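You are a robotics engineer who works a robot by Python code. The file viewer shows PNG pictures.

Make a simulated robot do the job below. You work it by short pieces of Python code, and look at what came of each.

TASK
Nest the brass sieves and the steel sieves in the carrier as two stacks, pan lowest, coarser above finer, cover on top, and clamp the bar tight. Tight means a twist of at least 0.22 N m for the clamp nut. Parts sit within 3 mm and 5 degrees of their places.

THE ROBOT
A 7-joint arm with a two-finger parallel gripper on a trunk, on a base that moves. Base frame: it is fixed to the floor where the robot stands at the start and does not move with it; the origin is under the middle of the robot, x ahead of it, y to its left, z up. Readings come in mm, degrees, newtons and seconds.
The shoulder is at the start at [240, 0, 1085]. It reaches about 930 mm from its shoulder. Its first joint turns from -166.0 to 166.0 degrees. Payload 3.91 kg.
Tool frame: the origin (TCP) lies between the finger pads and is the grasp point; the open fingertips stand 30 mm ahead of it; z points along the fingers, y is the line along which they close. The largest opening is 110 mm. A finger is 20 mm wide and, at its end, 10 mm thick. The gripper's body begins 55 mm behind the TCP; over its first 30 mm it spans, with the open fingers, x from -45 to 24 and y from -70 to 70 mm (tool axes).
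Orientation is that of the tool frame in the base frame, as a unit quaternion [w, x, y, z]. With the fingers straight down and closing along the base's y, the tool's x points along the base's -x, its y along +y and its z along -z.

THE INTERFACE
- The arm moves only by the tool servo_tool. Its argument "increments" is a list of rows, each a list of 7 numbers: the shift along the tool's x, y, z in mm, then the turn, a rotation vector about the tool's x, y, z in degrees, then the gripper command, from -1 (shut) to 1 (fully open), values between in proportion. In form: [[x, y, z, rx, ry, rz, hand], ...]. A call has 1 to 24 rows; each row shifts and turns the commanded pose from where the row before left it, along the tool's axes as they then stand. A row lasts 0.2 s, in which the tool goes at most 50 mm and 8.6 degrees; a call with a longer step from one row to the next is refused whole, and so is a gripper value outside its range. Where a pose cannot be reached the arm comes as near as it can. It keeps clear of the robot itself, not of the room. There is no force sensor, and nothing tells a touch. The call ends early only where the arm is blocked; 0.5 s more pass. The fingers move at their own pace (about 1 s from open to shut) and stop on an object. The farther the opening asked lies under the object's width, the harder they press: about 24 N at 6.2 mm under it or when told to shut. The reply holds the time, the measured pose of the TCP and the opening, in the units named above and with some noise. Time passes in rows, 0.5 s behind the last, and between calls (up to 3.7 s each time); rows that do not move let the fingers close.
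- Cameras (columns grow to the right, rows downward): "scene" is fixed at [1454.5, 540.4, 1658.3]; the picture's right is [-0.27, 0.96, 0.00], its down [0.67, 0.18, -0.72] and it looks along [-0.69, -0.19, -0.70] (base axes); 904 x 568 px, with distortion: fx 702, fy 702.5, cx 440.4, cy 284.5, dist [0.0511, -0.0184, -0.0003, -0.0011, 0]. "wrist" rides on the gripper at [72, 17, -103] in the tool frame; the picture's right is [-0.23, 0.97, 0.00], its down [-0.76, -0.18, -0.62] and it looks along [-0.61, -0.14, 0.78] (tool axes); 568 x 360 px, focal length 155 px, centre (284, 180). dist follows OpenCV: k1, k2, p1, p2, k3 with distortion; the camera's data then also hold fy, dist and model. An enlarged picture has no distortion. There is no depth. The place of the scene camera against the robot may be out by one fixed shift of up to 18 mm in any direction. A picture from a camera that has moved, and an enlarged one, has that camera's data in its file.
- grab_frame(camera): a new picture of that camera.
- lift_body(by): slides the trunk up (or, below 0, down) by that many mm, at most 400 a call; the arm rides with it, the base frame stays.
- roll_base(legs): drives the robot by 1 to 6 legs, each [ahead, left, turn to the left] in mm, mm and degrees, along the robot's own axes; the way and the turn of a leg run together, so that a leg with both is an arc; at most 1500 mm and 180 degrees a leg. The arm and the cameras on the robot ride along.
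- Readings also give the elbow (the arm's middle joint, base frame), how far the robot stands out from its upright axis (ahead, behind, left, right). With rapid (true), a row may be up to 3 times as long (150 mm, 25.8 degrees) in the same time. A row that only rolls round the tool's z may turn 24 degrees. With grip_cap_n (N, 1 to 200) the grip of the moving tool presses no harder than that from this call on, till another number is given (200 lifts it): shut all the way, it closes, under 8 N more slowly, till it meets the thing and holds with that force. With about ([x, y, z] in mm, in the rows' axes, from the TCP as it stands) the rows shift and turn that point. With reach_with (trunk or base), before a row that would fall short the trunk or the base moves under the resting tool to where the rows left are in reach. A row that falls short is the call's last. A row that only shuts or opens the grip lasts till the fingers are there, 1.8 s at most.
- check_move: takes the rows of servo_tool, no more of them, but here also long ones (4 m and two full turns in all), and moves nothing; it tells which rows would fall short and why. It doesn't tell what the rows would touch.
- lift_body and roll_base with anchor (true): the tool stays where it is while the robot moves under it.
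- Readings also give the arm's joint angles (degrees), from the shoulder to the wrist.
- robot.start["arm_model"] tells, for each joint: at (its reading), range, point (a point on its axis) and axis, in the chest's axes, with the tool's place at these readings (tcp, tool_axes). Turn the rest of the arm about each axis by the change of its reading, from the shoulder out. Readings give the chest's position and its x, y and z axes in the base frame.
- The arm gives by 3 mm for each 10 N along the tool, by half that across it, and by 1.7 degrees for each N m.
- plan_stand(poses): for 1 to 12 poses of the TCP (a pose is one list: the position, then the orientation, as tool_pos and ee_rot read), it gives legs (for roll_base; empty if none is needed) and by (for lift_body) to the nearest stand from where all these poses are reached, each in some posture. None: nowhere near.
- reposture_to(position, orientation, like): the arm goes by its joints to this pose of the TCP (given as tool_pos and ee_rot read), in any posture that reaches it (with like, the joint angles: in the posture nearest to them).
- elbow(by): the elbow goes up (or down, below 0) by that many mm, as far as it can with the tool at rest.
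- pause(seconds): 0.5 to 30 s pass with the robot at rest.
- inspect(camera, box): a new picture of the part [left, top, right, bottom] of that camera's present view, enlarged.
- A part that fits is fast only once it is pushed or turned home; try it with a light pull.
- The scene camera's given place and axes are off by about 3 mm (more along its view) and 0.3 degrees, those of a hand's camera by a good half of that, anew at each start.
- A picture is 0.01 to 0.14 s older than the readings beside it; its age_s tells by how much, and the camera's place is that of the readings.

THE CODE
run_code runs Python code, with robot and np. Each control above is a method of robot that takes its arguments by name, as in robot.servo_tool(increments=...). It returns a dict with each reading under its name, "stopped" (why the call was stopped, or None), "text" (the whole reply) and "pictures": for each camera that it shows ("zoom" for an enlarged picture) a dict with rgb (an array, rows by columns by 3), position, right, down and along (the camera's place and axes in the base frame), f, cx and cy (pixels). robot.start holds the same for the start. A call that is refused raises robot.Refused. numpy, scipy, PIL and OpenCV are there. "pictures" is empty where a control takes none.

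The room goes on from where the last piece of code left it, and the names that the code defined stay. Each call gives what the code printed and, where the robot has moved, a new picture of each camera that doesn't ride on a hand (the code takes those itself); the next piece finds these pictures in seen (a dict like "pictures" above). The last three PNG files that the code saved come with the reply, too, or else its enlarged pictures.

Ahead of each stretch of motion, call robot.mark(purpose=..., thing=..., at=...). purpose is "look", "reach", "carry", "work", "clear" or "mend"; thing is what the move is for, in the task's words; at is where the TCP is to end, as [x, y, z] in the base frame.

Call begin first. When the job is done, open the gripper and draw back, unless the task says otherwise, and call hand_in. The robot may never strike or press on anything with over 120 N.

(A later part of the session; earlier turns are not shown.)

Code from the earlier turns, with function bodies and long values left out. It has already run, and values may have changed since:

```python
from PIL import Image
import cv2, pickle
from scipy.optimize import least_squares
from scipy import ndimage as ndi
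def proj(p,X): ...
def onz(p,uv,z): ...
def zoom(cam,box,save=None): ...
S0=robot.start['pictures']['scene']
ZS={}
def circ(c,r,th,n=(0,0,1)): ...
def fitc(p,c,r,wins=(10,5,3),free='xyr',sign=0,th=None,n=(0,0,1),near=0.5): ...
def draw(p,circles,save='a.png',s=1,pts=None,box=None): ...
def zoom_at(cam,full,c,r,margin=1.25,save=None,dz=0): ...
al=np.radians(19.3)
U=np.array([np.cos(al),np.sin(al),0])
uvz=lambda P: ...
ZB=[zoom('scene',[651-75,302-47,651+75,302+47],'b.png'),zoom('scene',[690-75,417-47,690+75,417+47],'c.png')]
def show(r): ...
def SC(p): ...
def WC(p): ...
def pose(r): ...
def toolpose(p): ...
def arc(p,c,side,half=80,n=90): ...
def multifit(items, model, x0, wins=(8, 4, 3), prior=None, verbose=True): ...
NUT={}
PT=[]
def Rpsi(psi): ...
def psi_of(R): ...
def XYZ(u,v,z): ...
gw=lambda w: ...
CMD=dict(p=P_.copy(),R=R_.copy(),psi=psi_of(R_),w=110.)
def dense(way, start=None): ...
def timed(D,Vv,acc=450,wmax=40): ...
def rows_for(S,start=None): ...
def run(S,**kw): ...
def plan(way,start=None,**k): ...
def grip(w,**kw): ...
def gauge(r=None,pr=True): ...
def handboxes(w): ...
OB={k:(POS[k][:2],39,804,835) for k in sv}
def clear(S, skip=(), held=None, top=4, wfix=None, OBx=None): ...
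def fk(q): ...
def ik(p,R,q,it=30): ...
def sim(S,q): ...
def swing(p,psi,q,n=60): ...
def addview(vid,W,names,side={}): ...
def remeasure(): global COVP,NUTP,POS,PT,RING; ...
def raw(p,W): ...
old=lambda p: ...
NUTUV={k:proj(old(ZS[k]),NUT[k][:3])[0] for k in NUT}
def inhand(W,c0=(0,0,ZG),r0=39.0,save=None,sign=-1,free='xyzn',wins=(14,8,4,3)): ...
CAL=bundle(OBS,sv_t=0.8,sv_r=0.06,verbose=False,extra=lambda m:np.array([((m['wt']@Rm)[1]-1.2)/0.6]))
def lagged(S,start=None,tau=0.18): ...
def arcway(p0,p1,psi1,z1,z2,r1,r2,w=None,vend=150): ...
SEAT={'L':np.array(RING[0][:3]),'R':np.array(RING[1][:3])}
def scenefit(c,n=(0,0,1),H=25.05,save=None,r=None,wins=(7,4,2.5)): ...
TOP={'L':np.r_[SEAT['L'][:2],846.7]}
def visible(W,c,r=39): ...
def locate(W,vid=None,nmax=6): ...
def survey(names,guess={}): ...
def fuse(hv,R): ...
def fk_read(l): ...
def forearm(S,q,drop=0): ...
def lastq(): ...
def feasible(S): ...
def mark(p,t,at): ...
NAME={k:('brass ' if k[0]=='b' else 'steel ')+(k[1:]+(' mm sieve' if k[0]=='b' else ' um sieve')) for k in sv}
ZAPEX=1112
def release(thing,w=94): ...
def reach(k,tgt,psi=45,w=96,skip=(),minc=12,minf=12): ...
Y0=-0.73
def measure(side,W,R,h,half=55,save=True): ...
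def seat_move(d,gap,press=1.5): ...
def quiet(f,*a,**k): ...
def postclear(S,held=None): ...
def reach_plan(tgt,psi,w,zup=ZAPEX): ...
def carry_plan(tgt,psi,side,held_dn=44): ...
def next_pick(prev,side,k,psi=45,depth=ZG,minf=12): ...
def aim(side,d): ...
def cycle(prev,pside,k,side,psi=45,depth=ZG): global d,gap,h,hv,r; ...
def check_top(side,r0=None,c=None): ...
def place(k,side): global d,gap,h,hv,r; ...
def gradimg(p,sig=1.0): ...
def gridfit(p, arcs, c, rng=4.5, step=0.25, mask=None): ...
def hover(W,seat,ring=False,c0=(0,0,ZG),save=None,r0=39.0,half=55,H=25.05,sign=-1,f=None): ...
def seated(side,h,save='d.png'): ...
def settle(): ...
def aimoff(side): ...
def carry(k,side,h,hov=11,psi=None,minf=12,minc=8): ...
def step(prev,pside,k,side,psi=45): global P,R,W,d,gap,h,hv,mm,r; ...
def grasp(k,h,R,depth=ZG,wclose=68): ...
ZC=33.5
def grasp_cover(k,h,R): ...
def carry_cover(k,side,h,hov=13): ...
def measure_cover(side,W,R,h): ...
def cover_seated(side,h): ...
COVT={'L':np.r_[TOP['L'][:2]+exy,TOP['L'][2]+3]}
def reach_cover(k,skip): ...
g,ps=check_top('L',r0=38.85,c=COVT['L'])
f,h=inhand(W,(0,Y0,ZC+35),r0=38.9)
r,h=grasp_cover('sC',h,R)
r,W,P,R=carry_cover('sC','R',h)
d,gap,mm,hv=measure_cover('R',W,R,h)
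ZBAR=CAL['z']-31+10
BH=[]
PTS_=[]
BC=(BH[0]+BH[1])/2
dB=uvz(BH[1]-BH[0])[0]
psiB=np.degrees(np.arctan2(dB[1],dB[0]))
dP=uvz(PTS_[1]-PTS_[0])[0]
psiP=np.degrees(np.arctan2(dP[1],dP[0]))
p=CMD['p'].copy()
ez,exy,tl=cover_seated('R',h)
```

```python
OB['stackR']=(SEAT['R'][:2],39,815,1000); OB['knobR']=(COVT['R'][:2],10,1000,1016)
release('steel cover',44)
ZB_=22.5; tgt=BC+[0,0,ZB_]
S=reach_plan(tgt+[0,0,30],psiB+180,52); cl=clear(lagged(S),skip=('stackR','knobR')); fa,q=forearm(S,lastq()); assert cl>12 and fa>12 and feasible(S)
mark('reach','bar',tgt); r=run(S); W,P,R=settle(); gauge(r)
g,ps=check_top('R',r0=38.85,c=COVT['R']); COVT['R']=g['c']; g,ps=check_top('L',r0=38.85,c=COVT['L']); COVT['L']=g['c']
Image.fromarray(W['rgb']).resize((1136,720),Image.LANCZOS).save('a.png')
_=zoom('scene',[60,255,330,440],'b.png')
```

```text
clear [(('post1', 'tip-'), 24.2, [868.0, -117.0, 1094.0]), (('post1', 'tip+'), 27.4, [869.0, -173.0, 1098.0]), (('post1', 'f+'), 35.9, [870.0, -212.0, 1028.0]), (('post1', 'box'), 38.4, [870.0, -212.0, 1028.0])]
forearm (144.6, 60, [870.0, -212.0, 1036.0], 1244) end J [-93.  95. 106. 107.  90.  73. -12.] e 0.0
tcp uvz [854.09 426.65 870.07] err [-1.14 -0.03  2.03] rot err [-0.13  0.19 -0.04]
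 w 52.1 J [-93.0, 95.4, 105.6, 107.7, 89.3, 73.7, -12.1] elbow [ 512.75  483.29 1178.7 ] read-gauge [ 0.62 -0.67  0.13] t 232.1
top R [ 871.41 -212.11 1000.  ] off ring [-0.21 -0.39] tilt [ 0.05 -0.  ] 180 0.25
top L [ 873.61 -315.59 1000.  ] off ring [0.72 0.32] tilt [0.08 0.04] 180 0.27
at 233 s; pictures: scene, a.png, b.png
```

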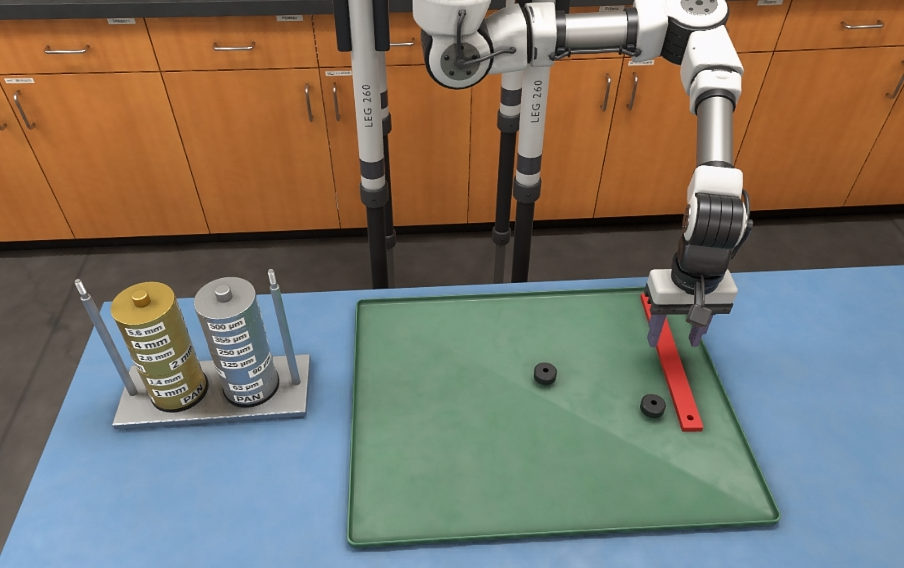

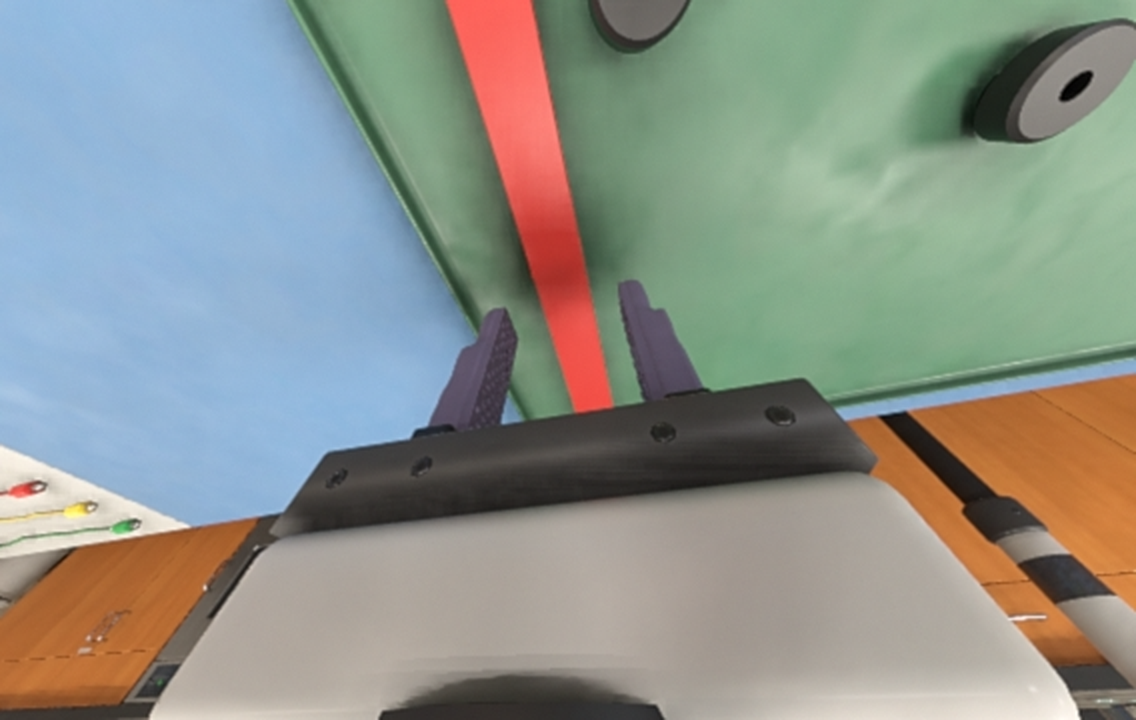

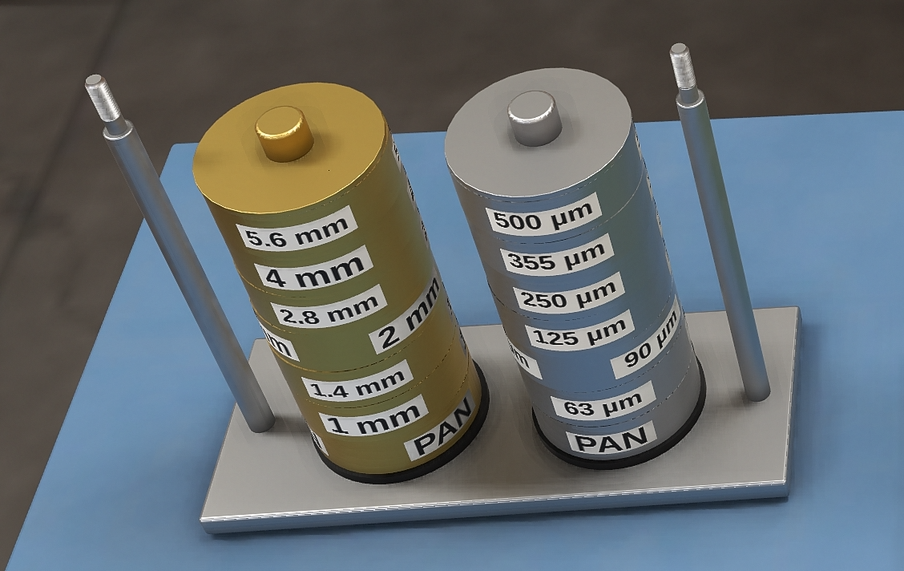

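```python
def line_edges(p,X,out,win=6,sig=0.8):
    uv=proj(p,X); nn=proj(p,X+out)-uv; t=np.gradient(uv,axis=0); t/=np.linalg.norm(t,axis=1,keepdims=True)
    n2=np.stack([t[:,1],-t[:,0]],1); n2*=np.sign((n2*nn).sum(1))[:,None]
    im=p['rgb'].astype(np.float32); red=cv2.GaussianBlur(im[...,0]-0.5*(im[...,1]+im[...,2]),(0,0),sig); H,Wd=red.shape
    s=np.arange(-win,win+.01,.25); Pp=uv[:,None]+n2[:,None]*s[None,:,None]
    pr=ndi.map_coordinates(red,[Pp[...,1],Pp[...,0]],order=1,mode='nearest'); g=-np.gradient(pr,.25,axis=1); i=g.argmax(1); o=[]
    for j in range(len(uv)):
        if 3<i[j]<len(s)-4 and g[j,i[j]]>6 and 3<uv[j,0]<Wd-3 and 3<uv[j,1]<H-3:
            lo,hi=max(i[j]-6,0),i[j]+7; w=np.maximum(g[j,lo:hi]-.5*g[j,i[j]],0); o.append(uv[j]+n2[j]*(w*s[lo:hi]).sum()/w.sum())
    return np.array(o).reshape(-1,2)
def bar_in_hand(W,z0,save=None,wid=28.0,xs=None):
    P,R=toolpose(W); pics=[WC(zoom('wrist',b)) for b in([180,0,350,108],[195,100,365,208])]
    def lines(x,xs):
        o=[]
        for sgn,dz in((-1,0),(1,10)):
            T=np.stack([xs,Y0+x[0]+xs*np.radians(x[1])+sgn*wid/2,x[2]+xs*np.radians(x[3])+dz],1); o.append(P+T@R.T)
        return o
    xs=np.r_[np.linspace(-70,-16,40),np.linspace(16,90,50)] if xs is None else xs; x=np.array([0,0,z0,0.])
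    for win in(16,6,3):
        E=[(p,k,line_edges(p,L,R[:,1]*(2*k-1),win)) for p in pics for k,L in enumerate(lines(x,xs))]
        def res(x):
            Ls=lines(x,np.array([-60,80.])); o=[]
            for p,k,e in E:
                if len(e): a_,b_=proj(p,Ls[k]); t=(b_-a_)/np.linalg.norm(b_-a_); o.append((e-a_)@np.array([t[1],-t[0]]))
            return np.concatenate(o)
        s=least_squares(res,x,loss='cauchy',f_scale=0.5); x=s.x
    print('bar in hand y,yaw,z,pitch',x,'n',[len(e[2]) for e in E],'rms',round(float(np.sqrt(np.median(s.fun**2))),2))
    if save: draw(pics[1],[],save,2,pts=np.vstack([proj(pics[1],L) for L in lines(x,xs)]))
    return x
xb=bar_in_hand(W,53,'a.png'); print('gauge says',P[2]-ZBAR,'along offset',R.T@(BC-P))
```

```text
bar in hand y,yaw,z,pitch [-1.51  0.15 55.91 -0.18] n [32, 38, 62, 56] rms 0.07
gauge says 54.53458348862023 along offset [ 1.32  0.22 54.53]
at 233 s; pictures: a.png
```

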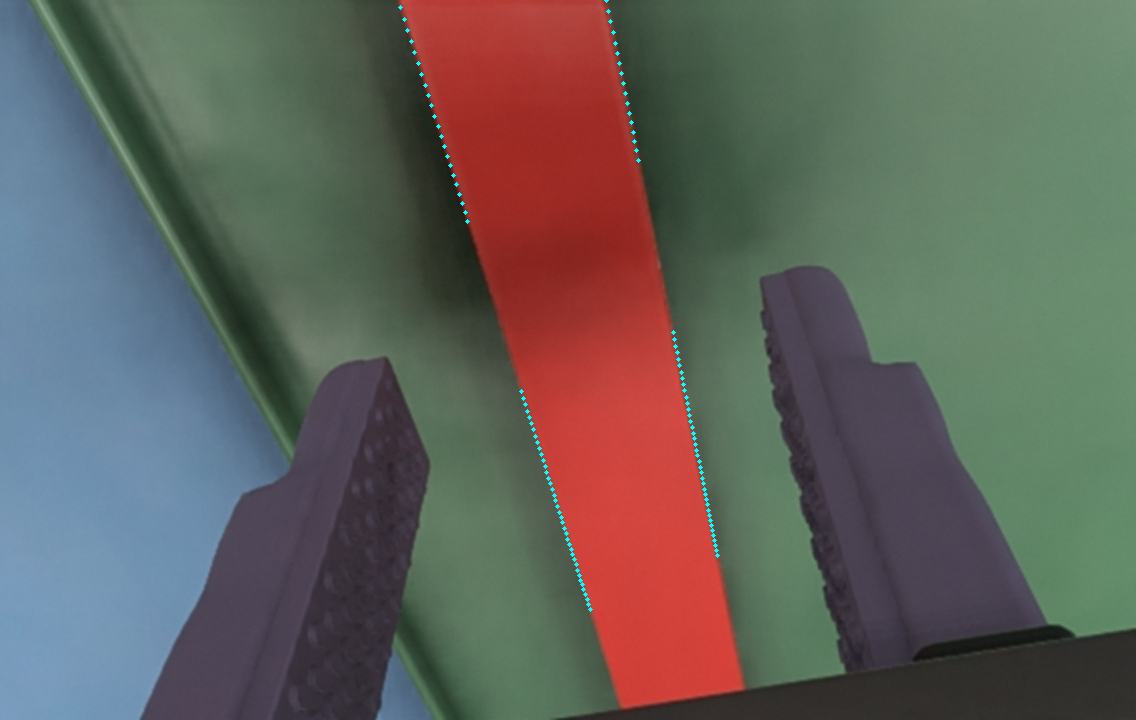

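```python
d3=R@np.array([0.8,-1.0,0]); d3[2]=0
r=run(plan([dict(p=CMD['p']+d3+[0,0,-8],v=70,r=6),dict(p=CMD['p']+d3+[0,0,-33],v=70)]))
W,P,R=gauge(r); xb=bar_in_hand(W,23); assert abs(xb[0])<4 and 19<xb[2]<25.5
r=grip(16); W,P,R=gauge(r); xb=bar_in_hand(W,23,'a.png'); print('along',R.T@(BC-P),r['chest axes'][2])
_=zoom('scene',[610,280,760,440],'b.png')
```

```text
tcp uvz [856.92 427.02 836.37] err [0.92 0.07 1.34] rot err [-0.21  0.12  0.09]
 w 52.1 J [-91.9, 92.8, 108.8, 105.9, 92.4, 71.3, -12.2] elbow [ 518.9   482.09 1159.4 ] read-gauge [-1.53 -1.05 -0.07] t 233.9
bar in hand y,yaw,z,pitch [-0.19  0.13 21.83 -0.2 ] n [27, 33, 62, 60] rms 0.09
tcp uvz [856.9  426.94 836.37] err [ 0.92 -0.02  1.34] rot err [-0.2   0.12  0.09]
 w 27.6 J [-91.9, 92.8, 108.8, 105.9, 92.4, 71.3, -12.2] elbow [ 518.9   482.09 1159.4 ] read-gauge [-1.53 -1.06 -0.07] t 234.6
bar in hand y,yaw,z,pitch [-0.07 -0.   20.89  0.33] n [27, 33, 60, 20] rms 0.06
along [-1.62  0.66 20.85] [0.0, 0.0, 1.0]
at 235 s; pictures: scene, a.png, b.png
```

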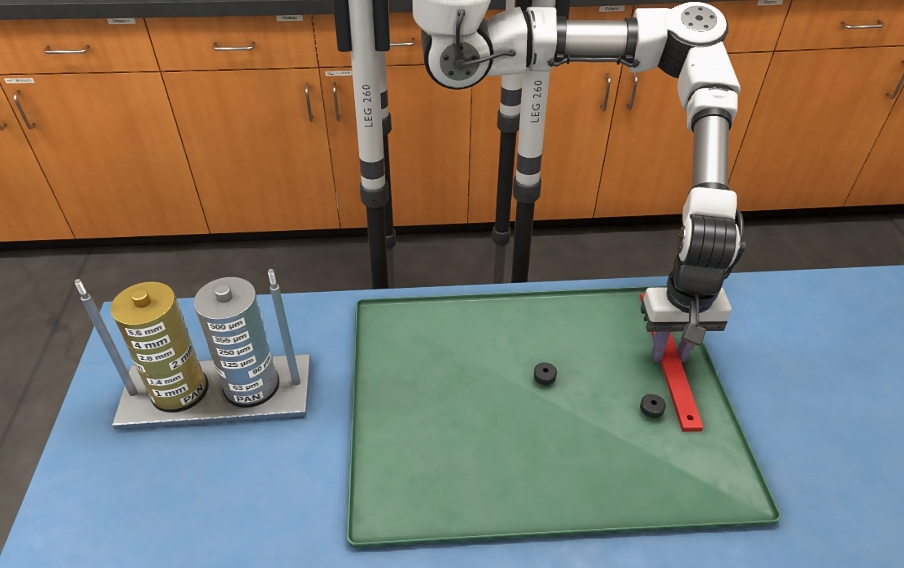

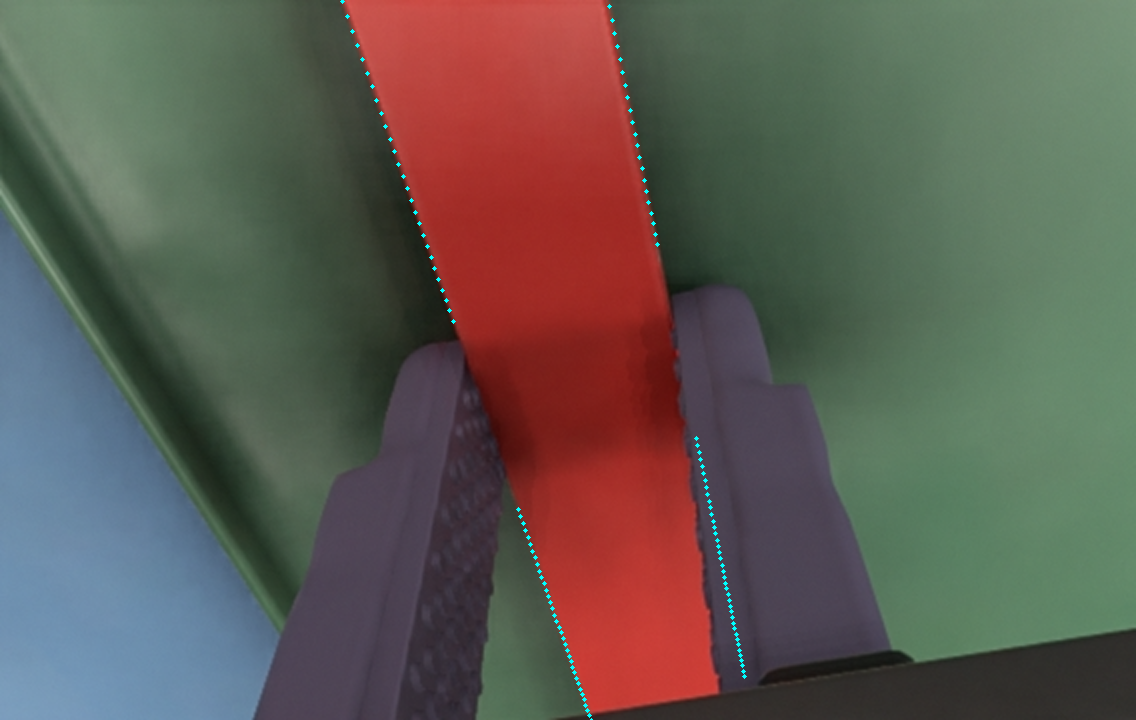

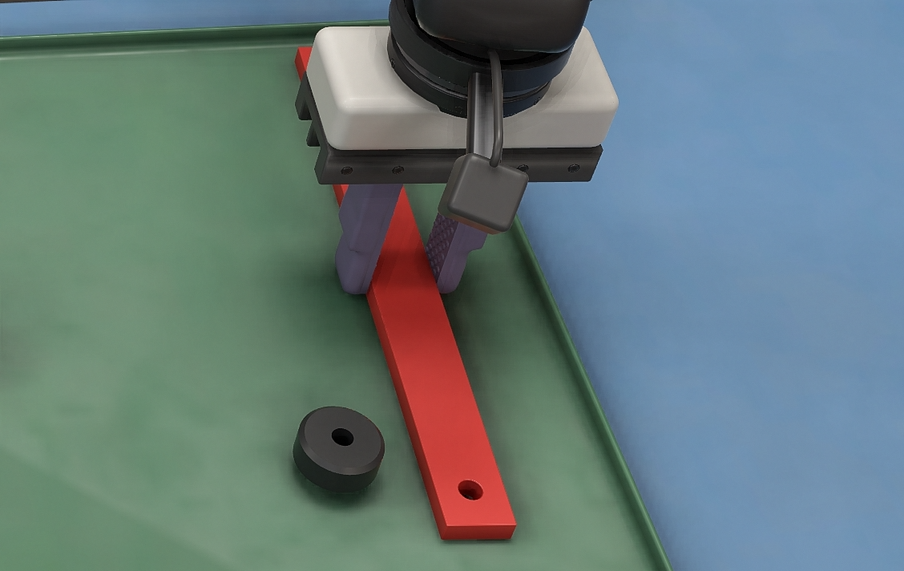

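```python
PC=(PTS_[0]+PTS_[1])/2
p0=CMD['p'].copy(); tgt=np.r_[PC[:2]-[0.8,0.4],1043+31.3+6-1.5]
way=[dict(p=p0+[0,0,45],v=90,r=10),dict(p=np.r_[p0[:2],1010],r=110,v=200),dict(p=XYZ(865,120,1105),psi=125,r=100,v=200),dict(p=np.r_[tgt[:2],1108],psi=psiP,r=18,v=200),dict(p=tgt,v=70)]
S=timed(*dense(way),acc=350); print(len(S))
def barclear(S):
    m=1e9
    for s in S:
        Rr=Rpsi(s[3])
        for k,(xy,r_,z0,z1) in OB.items():
            q=Rr.T@np.r_[xy-s[:2],0]; d2=np.hypot(max(abs(q[0])-135,0),max(abs(q[1])-14,0))-r_; dz=s[2]-31.5-z1
            dd=np.hypot(max(d2,0),max(dz,0))
            if dd<m and np.linalg.norm(s[:2]-tgt[:2])>15: m=dd;best=(k,round(dd,1),uvz(s[:3])[0].round())
    print(best); return m
assert barclear(lagged(S))>10 and feasible(S); forearm(S,lastq())
mark('carry','bar',np.r_[PC[:2],1047]); r=run(S); W,P,R=settle(); gauge(r)
xb=bar_in_hand(W,21,xs=np.linspace(16,90,70))
Image.fromarray(W['rgb']).resize((1136,720),Image.LANCZOS).save('a.png')
HZ=[zoom_at('scene',S0,PTS_[i]+[0,0,8],25,save='bc'[i]+'.png') for i in(0,1)]
```

```text
26
('n2', np.float64(19.6), array([856., 427., 835.]))
forearm (192.8, 75, [871.0, -264.0, 1079.0], 1289) end J [ -3. 112.  93.  90.  68.  87.   2.] e 0.0
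tcp uvz [ 872.74 -264.92 1080.48] err [ 1.83 -0.43  1.68] rot err [0.04 0.12 0.14]
 w 27.5 J [-2.4, 108.1, 88.8, 89.5, 71.9, 91.3, 0.5] elbow [ 830.45   94.33 1266.7 ] read-gauge [ 1.25 -0.02 -0.38] t 240.7
bar in hand y,yaw,z,pitch [-0.5   0.08 22.93 -0.11] n [37, 46, 35, 28] rms 0.1
at 241 s; pictures: scene, a.png, b.png, c.png
```

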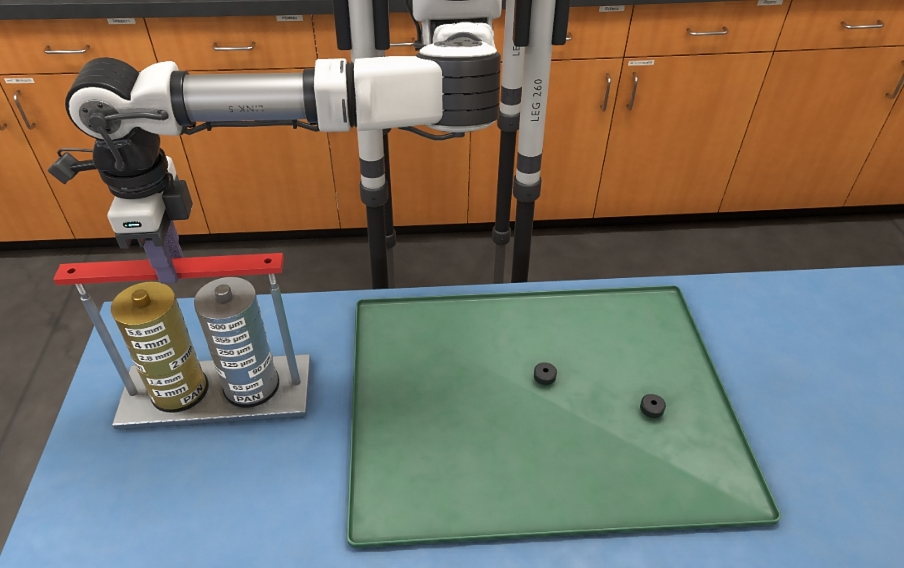

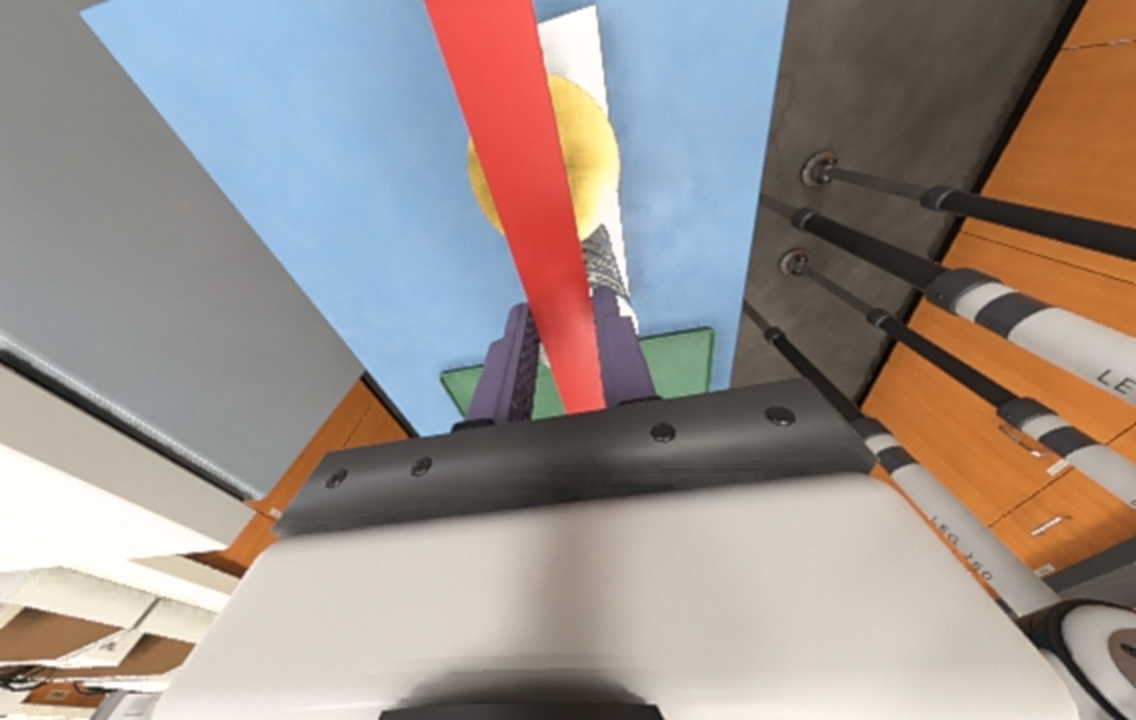

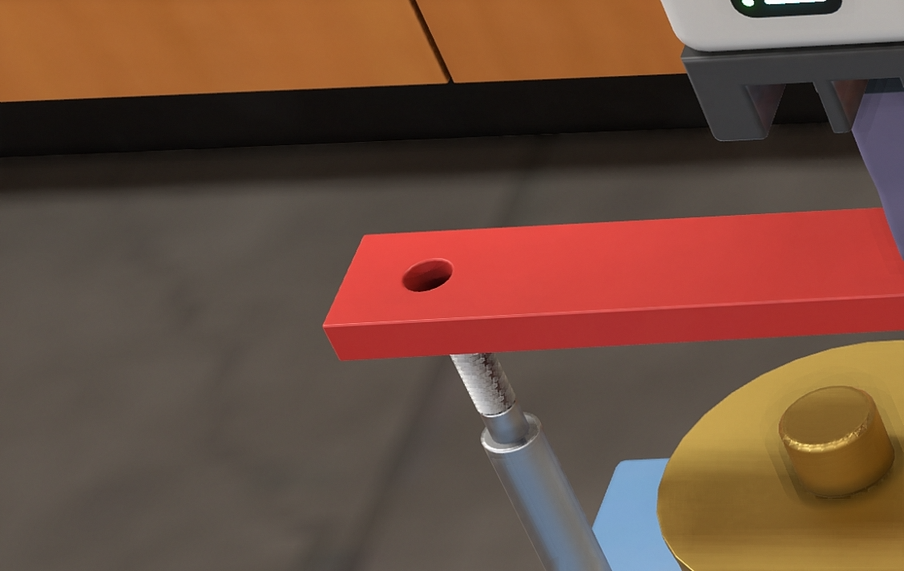

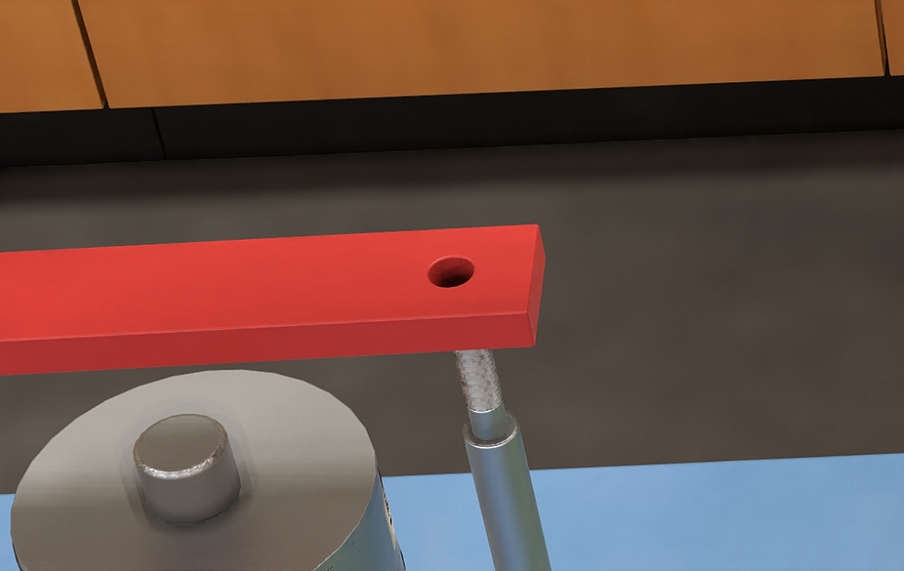

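```python
def bar_pose(W,xb,zguess,save=True):
    P,R=toolpose(W); HS=[]
    for i in(0,1):
        c=np.r_[PTS_[i][:2],zguess]; ps=SC(zoom_at('scene',S0,c,25))
        y,_,_=gridfit(ps,[(np.zeros(3),4.8,(0,0,1),arc(ps,c,'all',n=30),1)],c,rng=6)
        x=multifit([(ps,'h','all',1)],lambda x:{'h':(np.r_[x[:2],zguess],x[2])},np.r_[y,4.8],wins=(3,2),verbose=False); HS.append(np.r_[x[:2],zguess])
        if save: draw(ps,[(HS[-1],x[2]),(np.r_[PTS_[i][:2],zguess],4.8)],'bc'[i]+'.png',2,box=(280,170,630,470))
    # wrist: where the brass cover seems to be
    q=WC(zoom_at('wrist',W,COVT['L'],42,1.15)); c=COVT['L']; th=np.linspace(0,2*np.pi,240,endpoint=False)
    uv=proj(q,circ(c,38.9,th)); im=q['rgb'].astype(np.float32); red=((im[...,0]>1.7*im[...,1])&(im[...,0]>90)).astype(np.uint8); red=cv2.dilate(red,np.ones((21,21),np.uint8))
    ok=np.array([0<=int(v)<360 and 0<=int(u)<568 and not red[int(v),int(u)] for u,v in uv]); th=th[ok]
    y,_,_=gridfit(q,[(np.zeros(3),38.9,(0,0,1),th,0)],c,rng=3.5); g=fitc(q,np.r_[y,c[2]],38.9,wins=(4,3,2),free='xyz',th=th); sh=c-g['c']
    if save: draw(q,[(g['c'],38.9)],'a.png',2)
    Pt=P+sh; o=SC(S0)['position']
    def holes(x):
        dv=np.array([np.cos(al+np.radians(x[3])),np.sin(al+np.radians(x[3])),np.radians(x[4])]); return [x[:3]-dv*117.86,x[:3]+dv*117.86]
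    def res(x):
        H=holes(x); out=[]
        for i in(0,1):
            dr=(HS[i]-o)/np.linalg.norm(HS[i]-o); out+=list(np.cross(H[i]-o,dr)/0.1)
        T=[R.T@(hh-Pt) for hh in H]; tm_=(T[0]+T[1])/2; dv=(T[0]-T[1])/235.7
        t50=tm_+dv*(50-tm_[0])
        out+=[(t50[1]-(Y0+xb[0]+50*np.radians(xb[1])))/0.3,(t50[2]-(xb[2]-0.7))/1.0,(np.degrees(dv[1])-xb[1])/0.2,(np.degrees(dv[2])-xb[3])/0.4]
        return np.array(out)
    s=least_squares(res,np.r_[PC[:2],zguess,psiP,0]); x=s.x; H=holes(x)
    E=[H[i][:2]-PTS_[i][:2] for i in(0,1)]
    print('cover fit',g['N'],round(g['rms'],2),'shift',sh,'res',s.fun.round(1)); print('hole errors (u,v)',[uvz(np.r_[e,0])[0,:2] for e in E],'top z',[round(hh[2],1) for hh in H],'yaw err',round(x[3]-psiP,2),'pitch',round(x[4],2))
    return (E[0]+E[1])/2,x[3]-psiP,x[2],x[4]
eb,ey,zb,pb=bar_pose(W,xb,P[2]-22)
```

```text
cover fit 125 0.37 shift [0.   0.63 1.32] res [-0.   0.2 -0.2 -0.1 -0.   0.2  0.7 -1.7  0.6  0.1]
hole errors (u,v) [array([ 1.89, -0.22]), array([ 2.1 , -0.05])] top z [np.float64(1061.2), np.float64(1061.2)] yaw err -0.05 pitch 0.0
at 241 s; pictures: b.png, c.png, a.png
```

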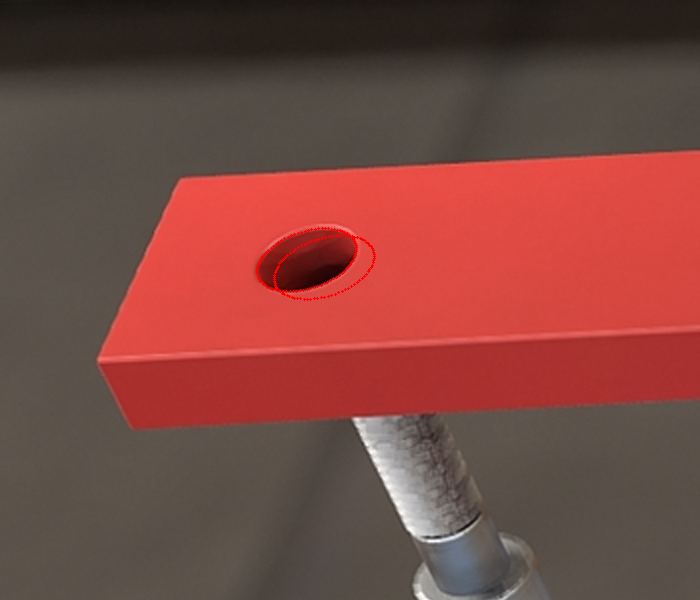

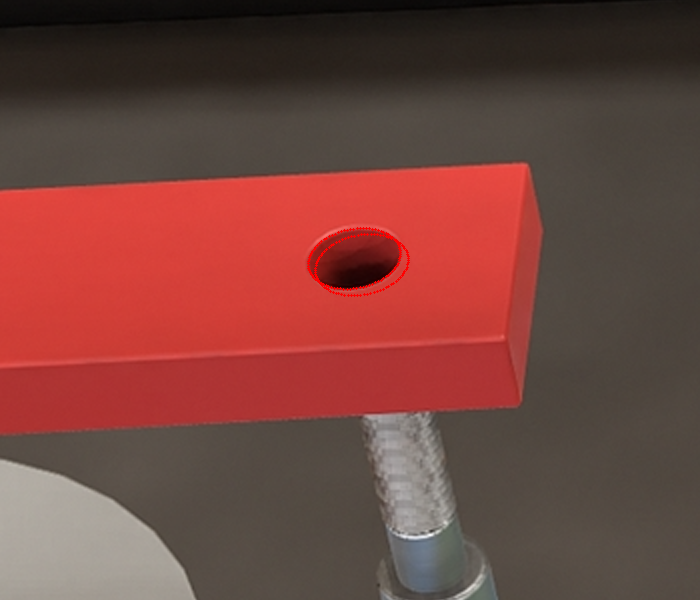

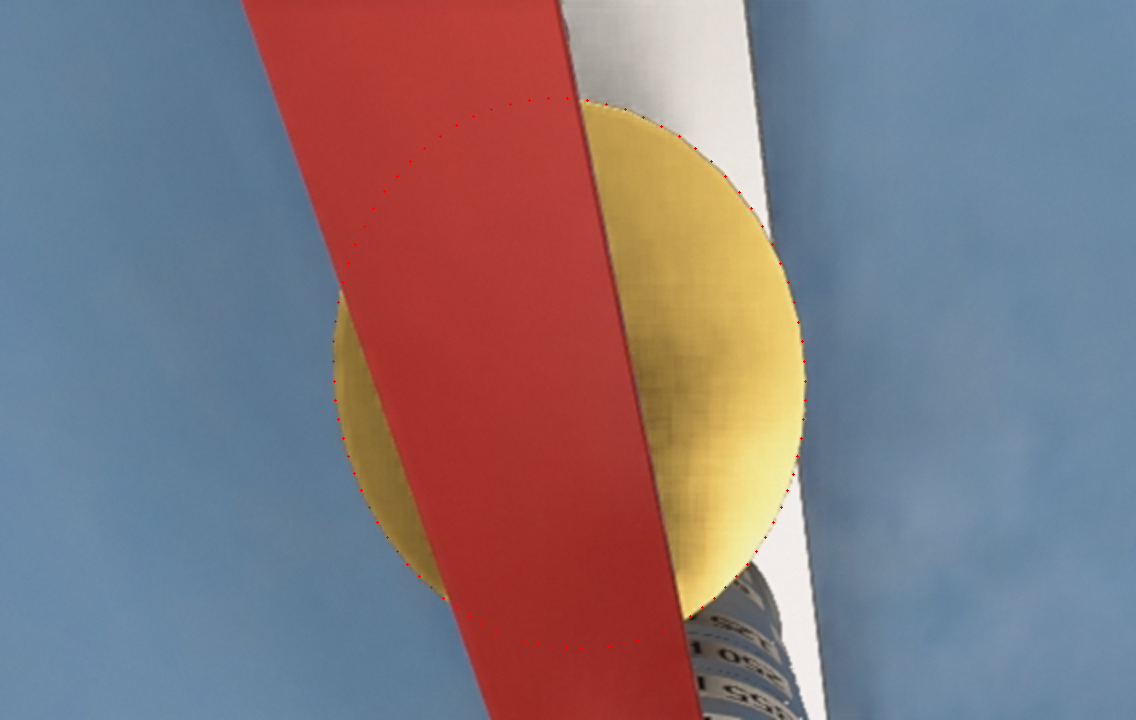

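```python
p=CMD['p'].copy(); sh=-1.5*U
r=run(np.array([np.r_[p+sh*f_-[0,0,z_],CMD['psi'],CMD['w']] for f_,z_ in [(0.7,1.5),(1,4),(1,6.5),(1,9),(1,11.5),(1,13.5)]]))
W,P,R=gauge(r); print(r['chest axes'][2]); xb=bar_in_hand(W,21,xs=np.linspace(16,90,70)); eb,ey,zb,pb=bar_pose(W,xb,1048)
```

```text
tcp uvz [ 870.41 -265.09 1066.21] err [ 1.11 -0.87  0.91] rot err [ 0.08 -0.01  0.13]
 w 27.5 J [-2.6, 107.1, 89.8, 90.7, 72.9, 90.1, -0.2] elbow [ 836.24   94.52 1262.1 ] read-gauge [0.69 2.01 0.99] t 242.6
[0.0001, 0.0, 1.0]
bar in hand y,yaw,z,pitch [-0.47  0.05 22.78  0.04] n [37, 46, 35, 28] rms 0.09
cover fit 137 0.32 shift [-0.13  1.37  1.29] res [ 0.   0.3 -0.3 -0.2 -0.1  0.2  0.7 -1.6  1.  -0.3]
hole errors (u,v) [array([-0.37,  0.16]), array([0.1 , 0.33])] top z [np.float64(1046.9), np.float64(1047.0)] yaw err -0.11 pitch 0.01
at 243 s; pictures: scene, b.png, c.png, a.png
```

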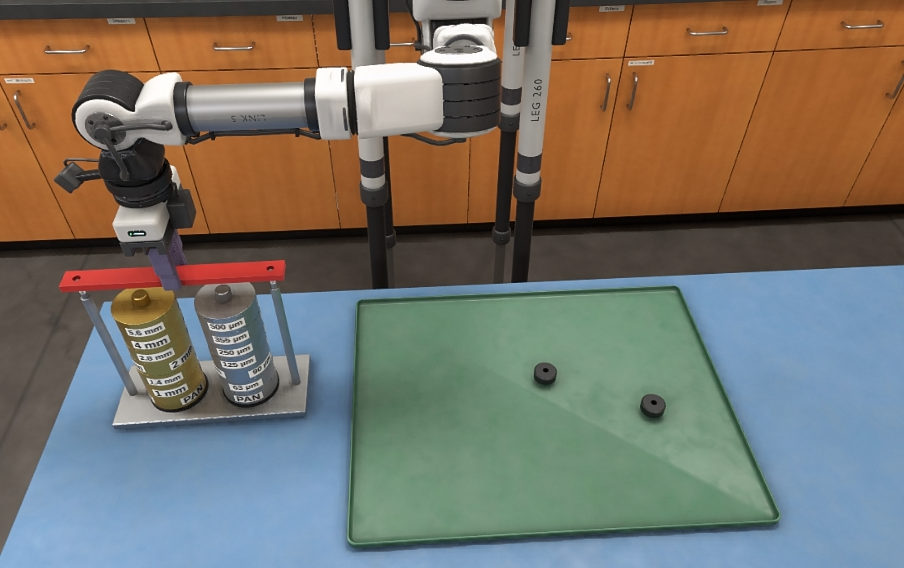

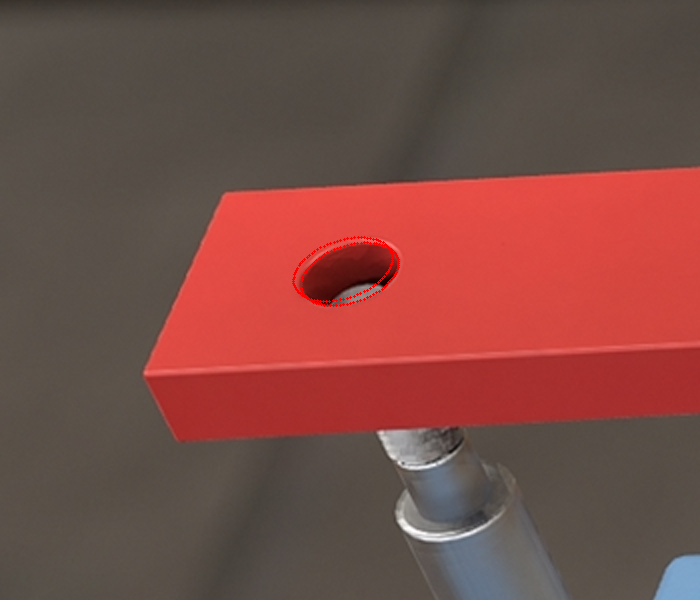

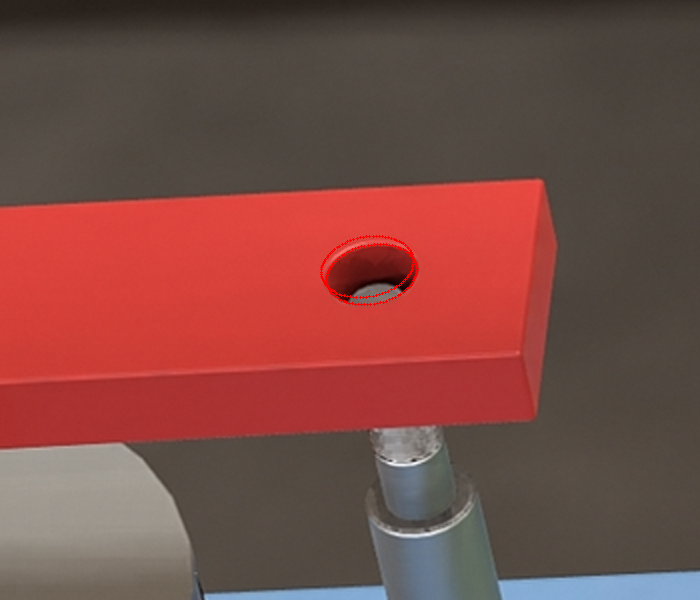

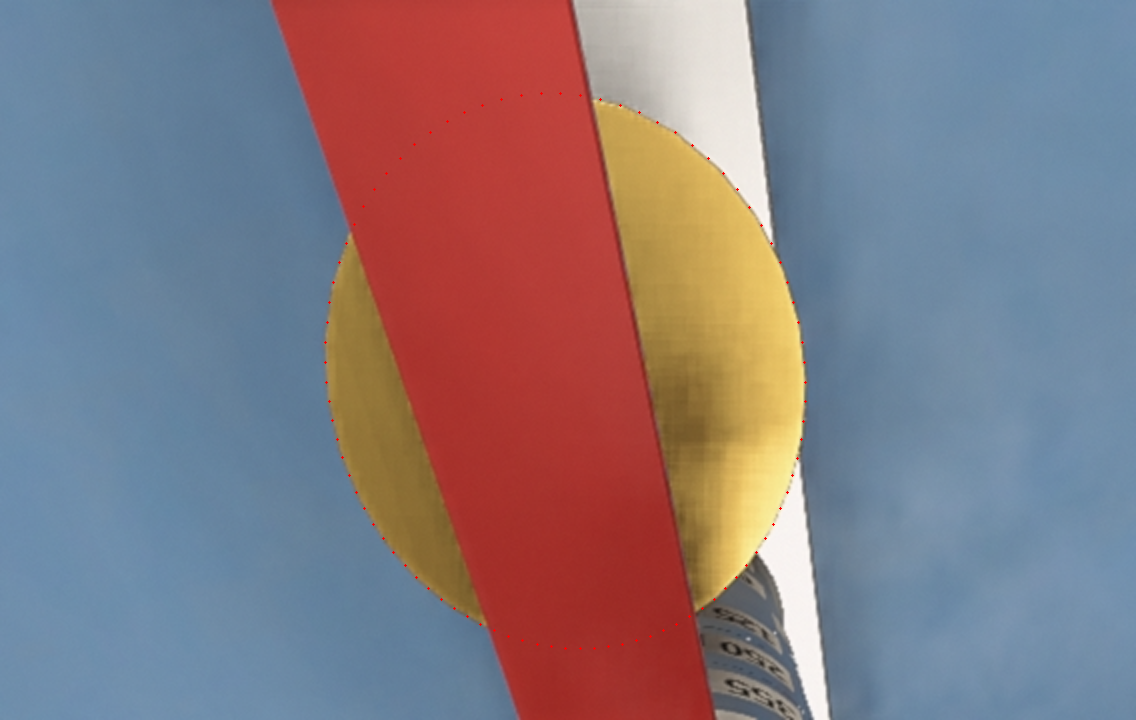

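```python
r=run(plan([dict(p=CMD['p']-[0,0,16],v=40),dict(p=CMD['p']-[0,0,22.3],v=20)]))
W,P,R=gauge(r); print(r['chest axes'][2]); xb=bar_in_hand(W,21,xs=np.linspace(16,90,70)); eb,ey,zb,pb=bar_pose(W,xb,1026)
_=zoom('scene',[50,255,310,400],'a.png')
```

```text
tcp uvz [ 871.81 -265.34 1044.56] err [ 2.51 -0.64  1.56] rot err [0.1  0.17 0.11]
 w 27.5 J [-2.7, 105.6, 91.3, 91.6, 74.4, 88.4, -0.6] elbow [ 837.87   95.86 1253.4 ] read-gauge [0.29 1.68 0.44] t 243.8
[-0.0001, 0.0001, 1.0]
bar in hand y,yaw,z,pitch [-0.35  0.   22.2   0.33] n [38, 46, 36, 28] rms 0.09
cover fit 151 0.29 shift [-0.37  1.6   1.25] res [ 0.   0.3 -0.3 -0.1 -0.2  0.2  0.5 -0.7  1.4 -1. ]
hole errors (u,v) [array([0.73, 0.23]), array([1.39, 0.41])] top z [np.float64(1024.8), np.float64(1025.1)] yaw err -0.16 pitch 0.06
at 244 s; pictures: scene, b.png, c.png, a.png
```

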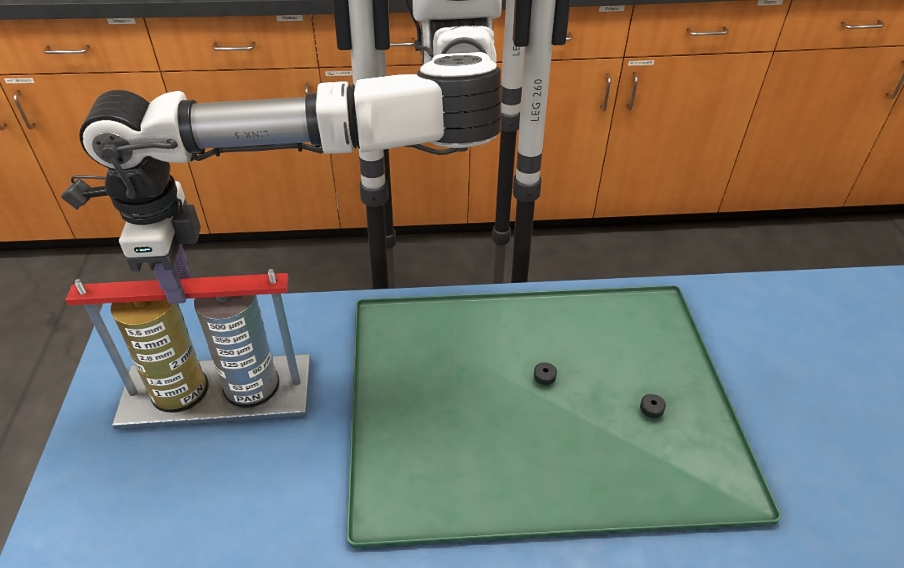

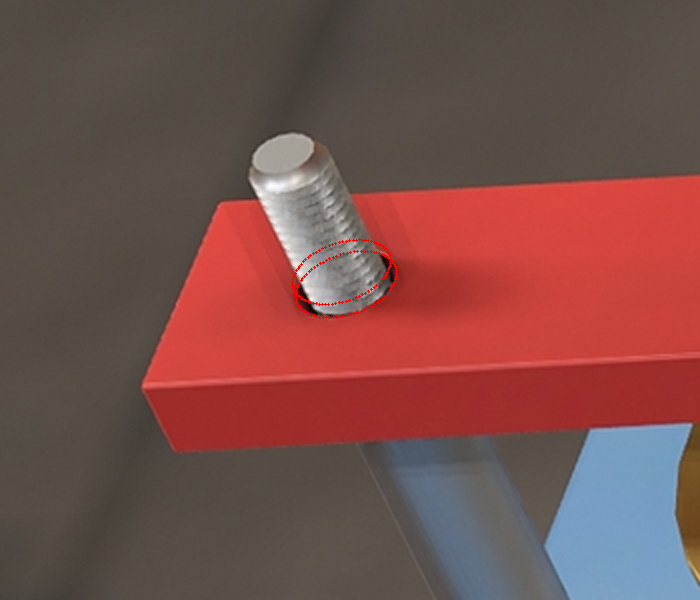

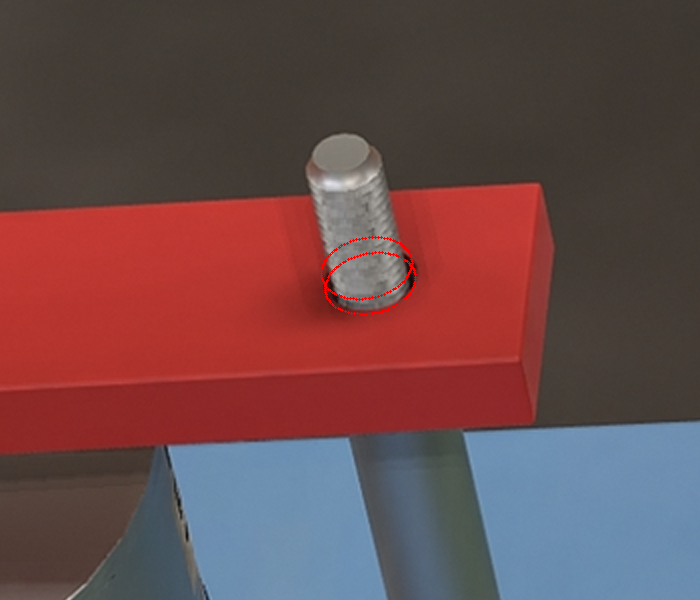

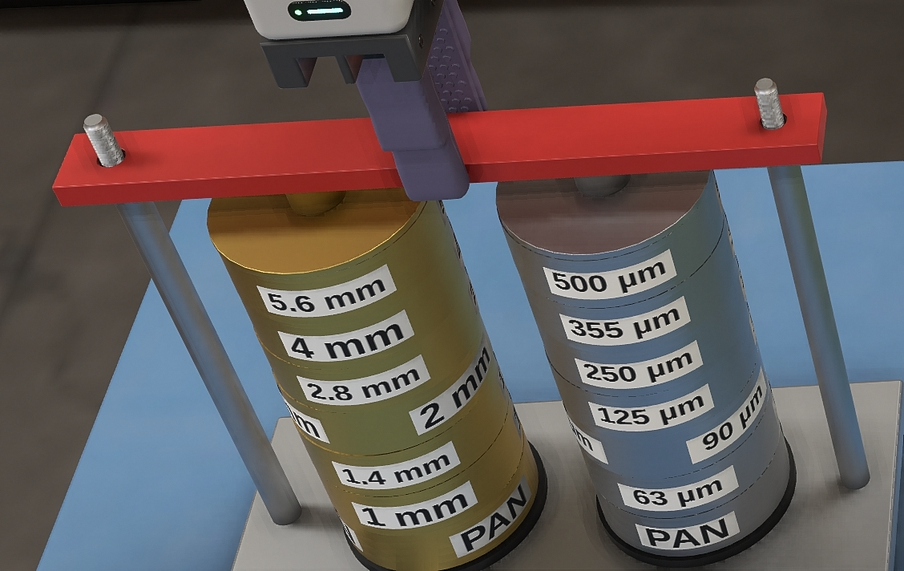

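```python
for k in NUT: NUTP[k]=onz(SC(ZS[k]),NUTUV[k],CAL['z']-9.4)[0]
ZN=16.5
mark('clear','bar',np.r_[CMD['p'][:2],ZAPEX]); r=grip(50)
tgt=NUTP['n1']+[0,0,ZN]
def reach_nut(tgt,psi,w=56):
    p0=CMD['p'].copy()
    for z2 in (1020,1050,1080,1110):
        S=plan([dict(p=np.r_[p0[:2],1118],r=35),dict(p=np.r_[tgt[:2],z2],psi=psi,w=w,r=130),dict(p=tgt+[0,0,30],v=170)])
        if postclear(S)>20: break
    return S
S=reach_nut(tgt,170); cl=clear(lagged(S),skip=('stackR','stackL','knobL','knobR')); fa,q=forearm(S,lastq()); assert cl>12 and feasible(S)
mark('reach','clamp nut',tgt); r=run(S); W,P,R=settle(); gauge(r)
def nut_in_hand(W,c0,save=None,rng=5):
    P,R=toolpose(W); c=P+R@np.array(c0,float); q=WC(zoom_at('wrist',W,c,20,1.1)); n=-R[:,2]
    y,_,_=gridfit(q,[(np.zeros(3),4.33,n,arc(q,c,'all',n=30),1)],c,rng=rng)
    x=multifit([(q,'h','all',1),(q,'o','far',0,50),(q,'o','near',0,50)],lambda x:{'h':(x,4.33,n),'o':(x-2*n,16.95,n)},np.r_[y,c[2]],wins=(5,3,2),verbose=True)
    if save: draw(q,[(x,4.33,n),(x-2*n,16.95,n),(x-13*n,16.95,n)],save,2)
    h=R.T@(x-P); print('nut in hand',h,'world',x); return h,x
h,_=nut_in_hand(W,(0,Y0,ZN+31),'a.png')
_=zoom('scene',[50,255,310,400],'b.png')
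```

```text
clear [(('n1', 'tip+'), 20.4, [883.0, 227.0, 874.0]), (('n1', 'tip-'), 20.4, [883.0, 227.0, 874.0]), (('post1', 'tip+'), 27.5, [874.0, -114.0, 1097.0]), (('post1', 'tip-'), 33.6, [873.0, -158.0, 1102.0])]
forearm (163.6, 75, [870.0, -264.0, 1052.0], 1254) end J [-75.  97. 106. 121.  93.  73. -37.] e 0.0
tcp uvz [883.53 228.28 874.07] err [0.09 0.95 0.44] rot err [ 0.14 -0.12 -0.1 ]
 w 56.2 J [-75.8, 91.6, 103.5, 121.0, 95.9, 77.7, -36.8] elbow [ 619.18  458.63 1159.7 ] read-gauge [1.07 0.03 0.23] t 249.0
[758.46 507.29 827.84] [('h', 180, 180, 0.13), ('o', 90, 90, 0.16), ('o', 90, 90, 0.12)]
nut in hand [-0.11  0.29 46.23] world [758.46 507.29 827.84]
at 250 s; pictures: scene, a.png, b.png
```

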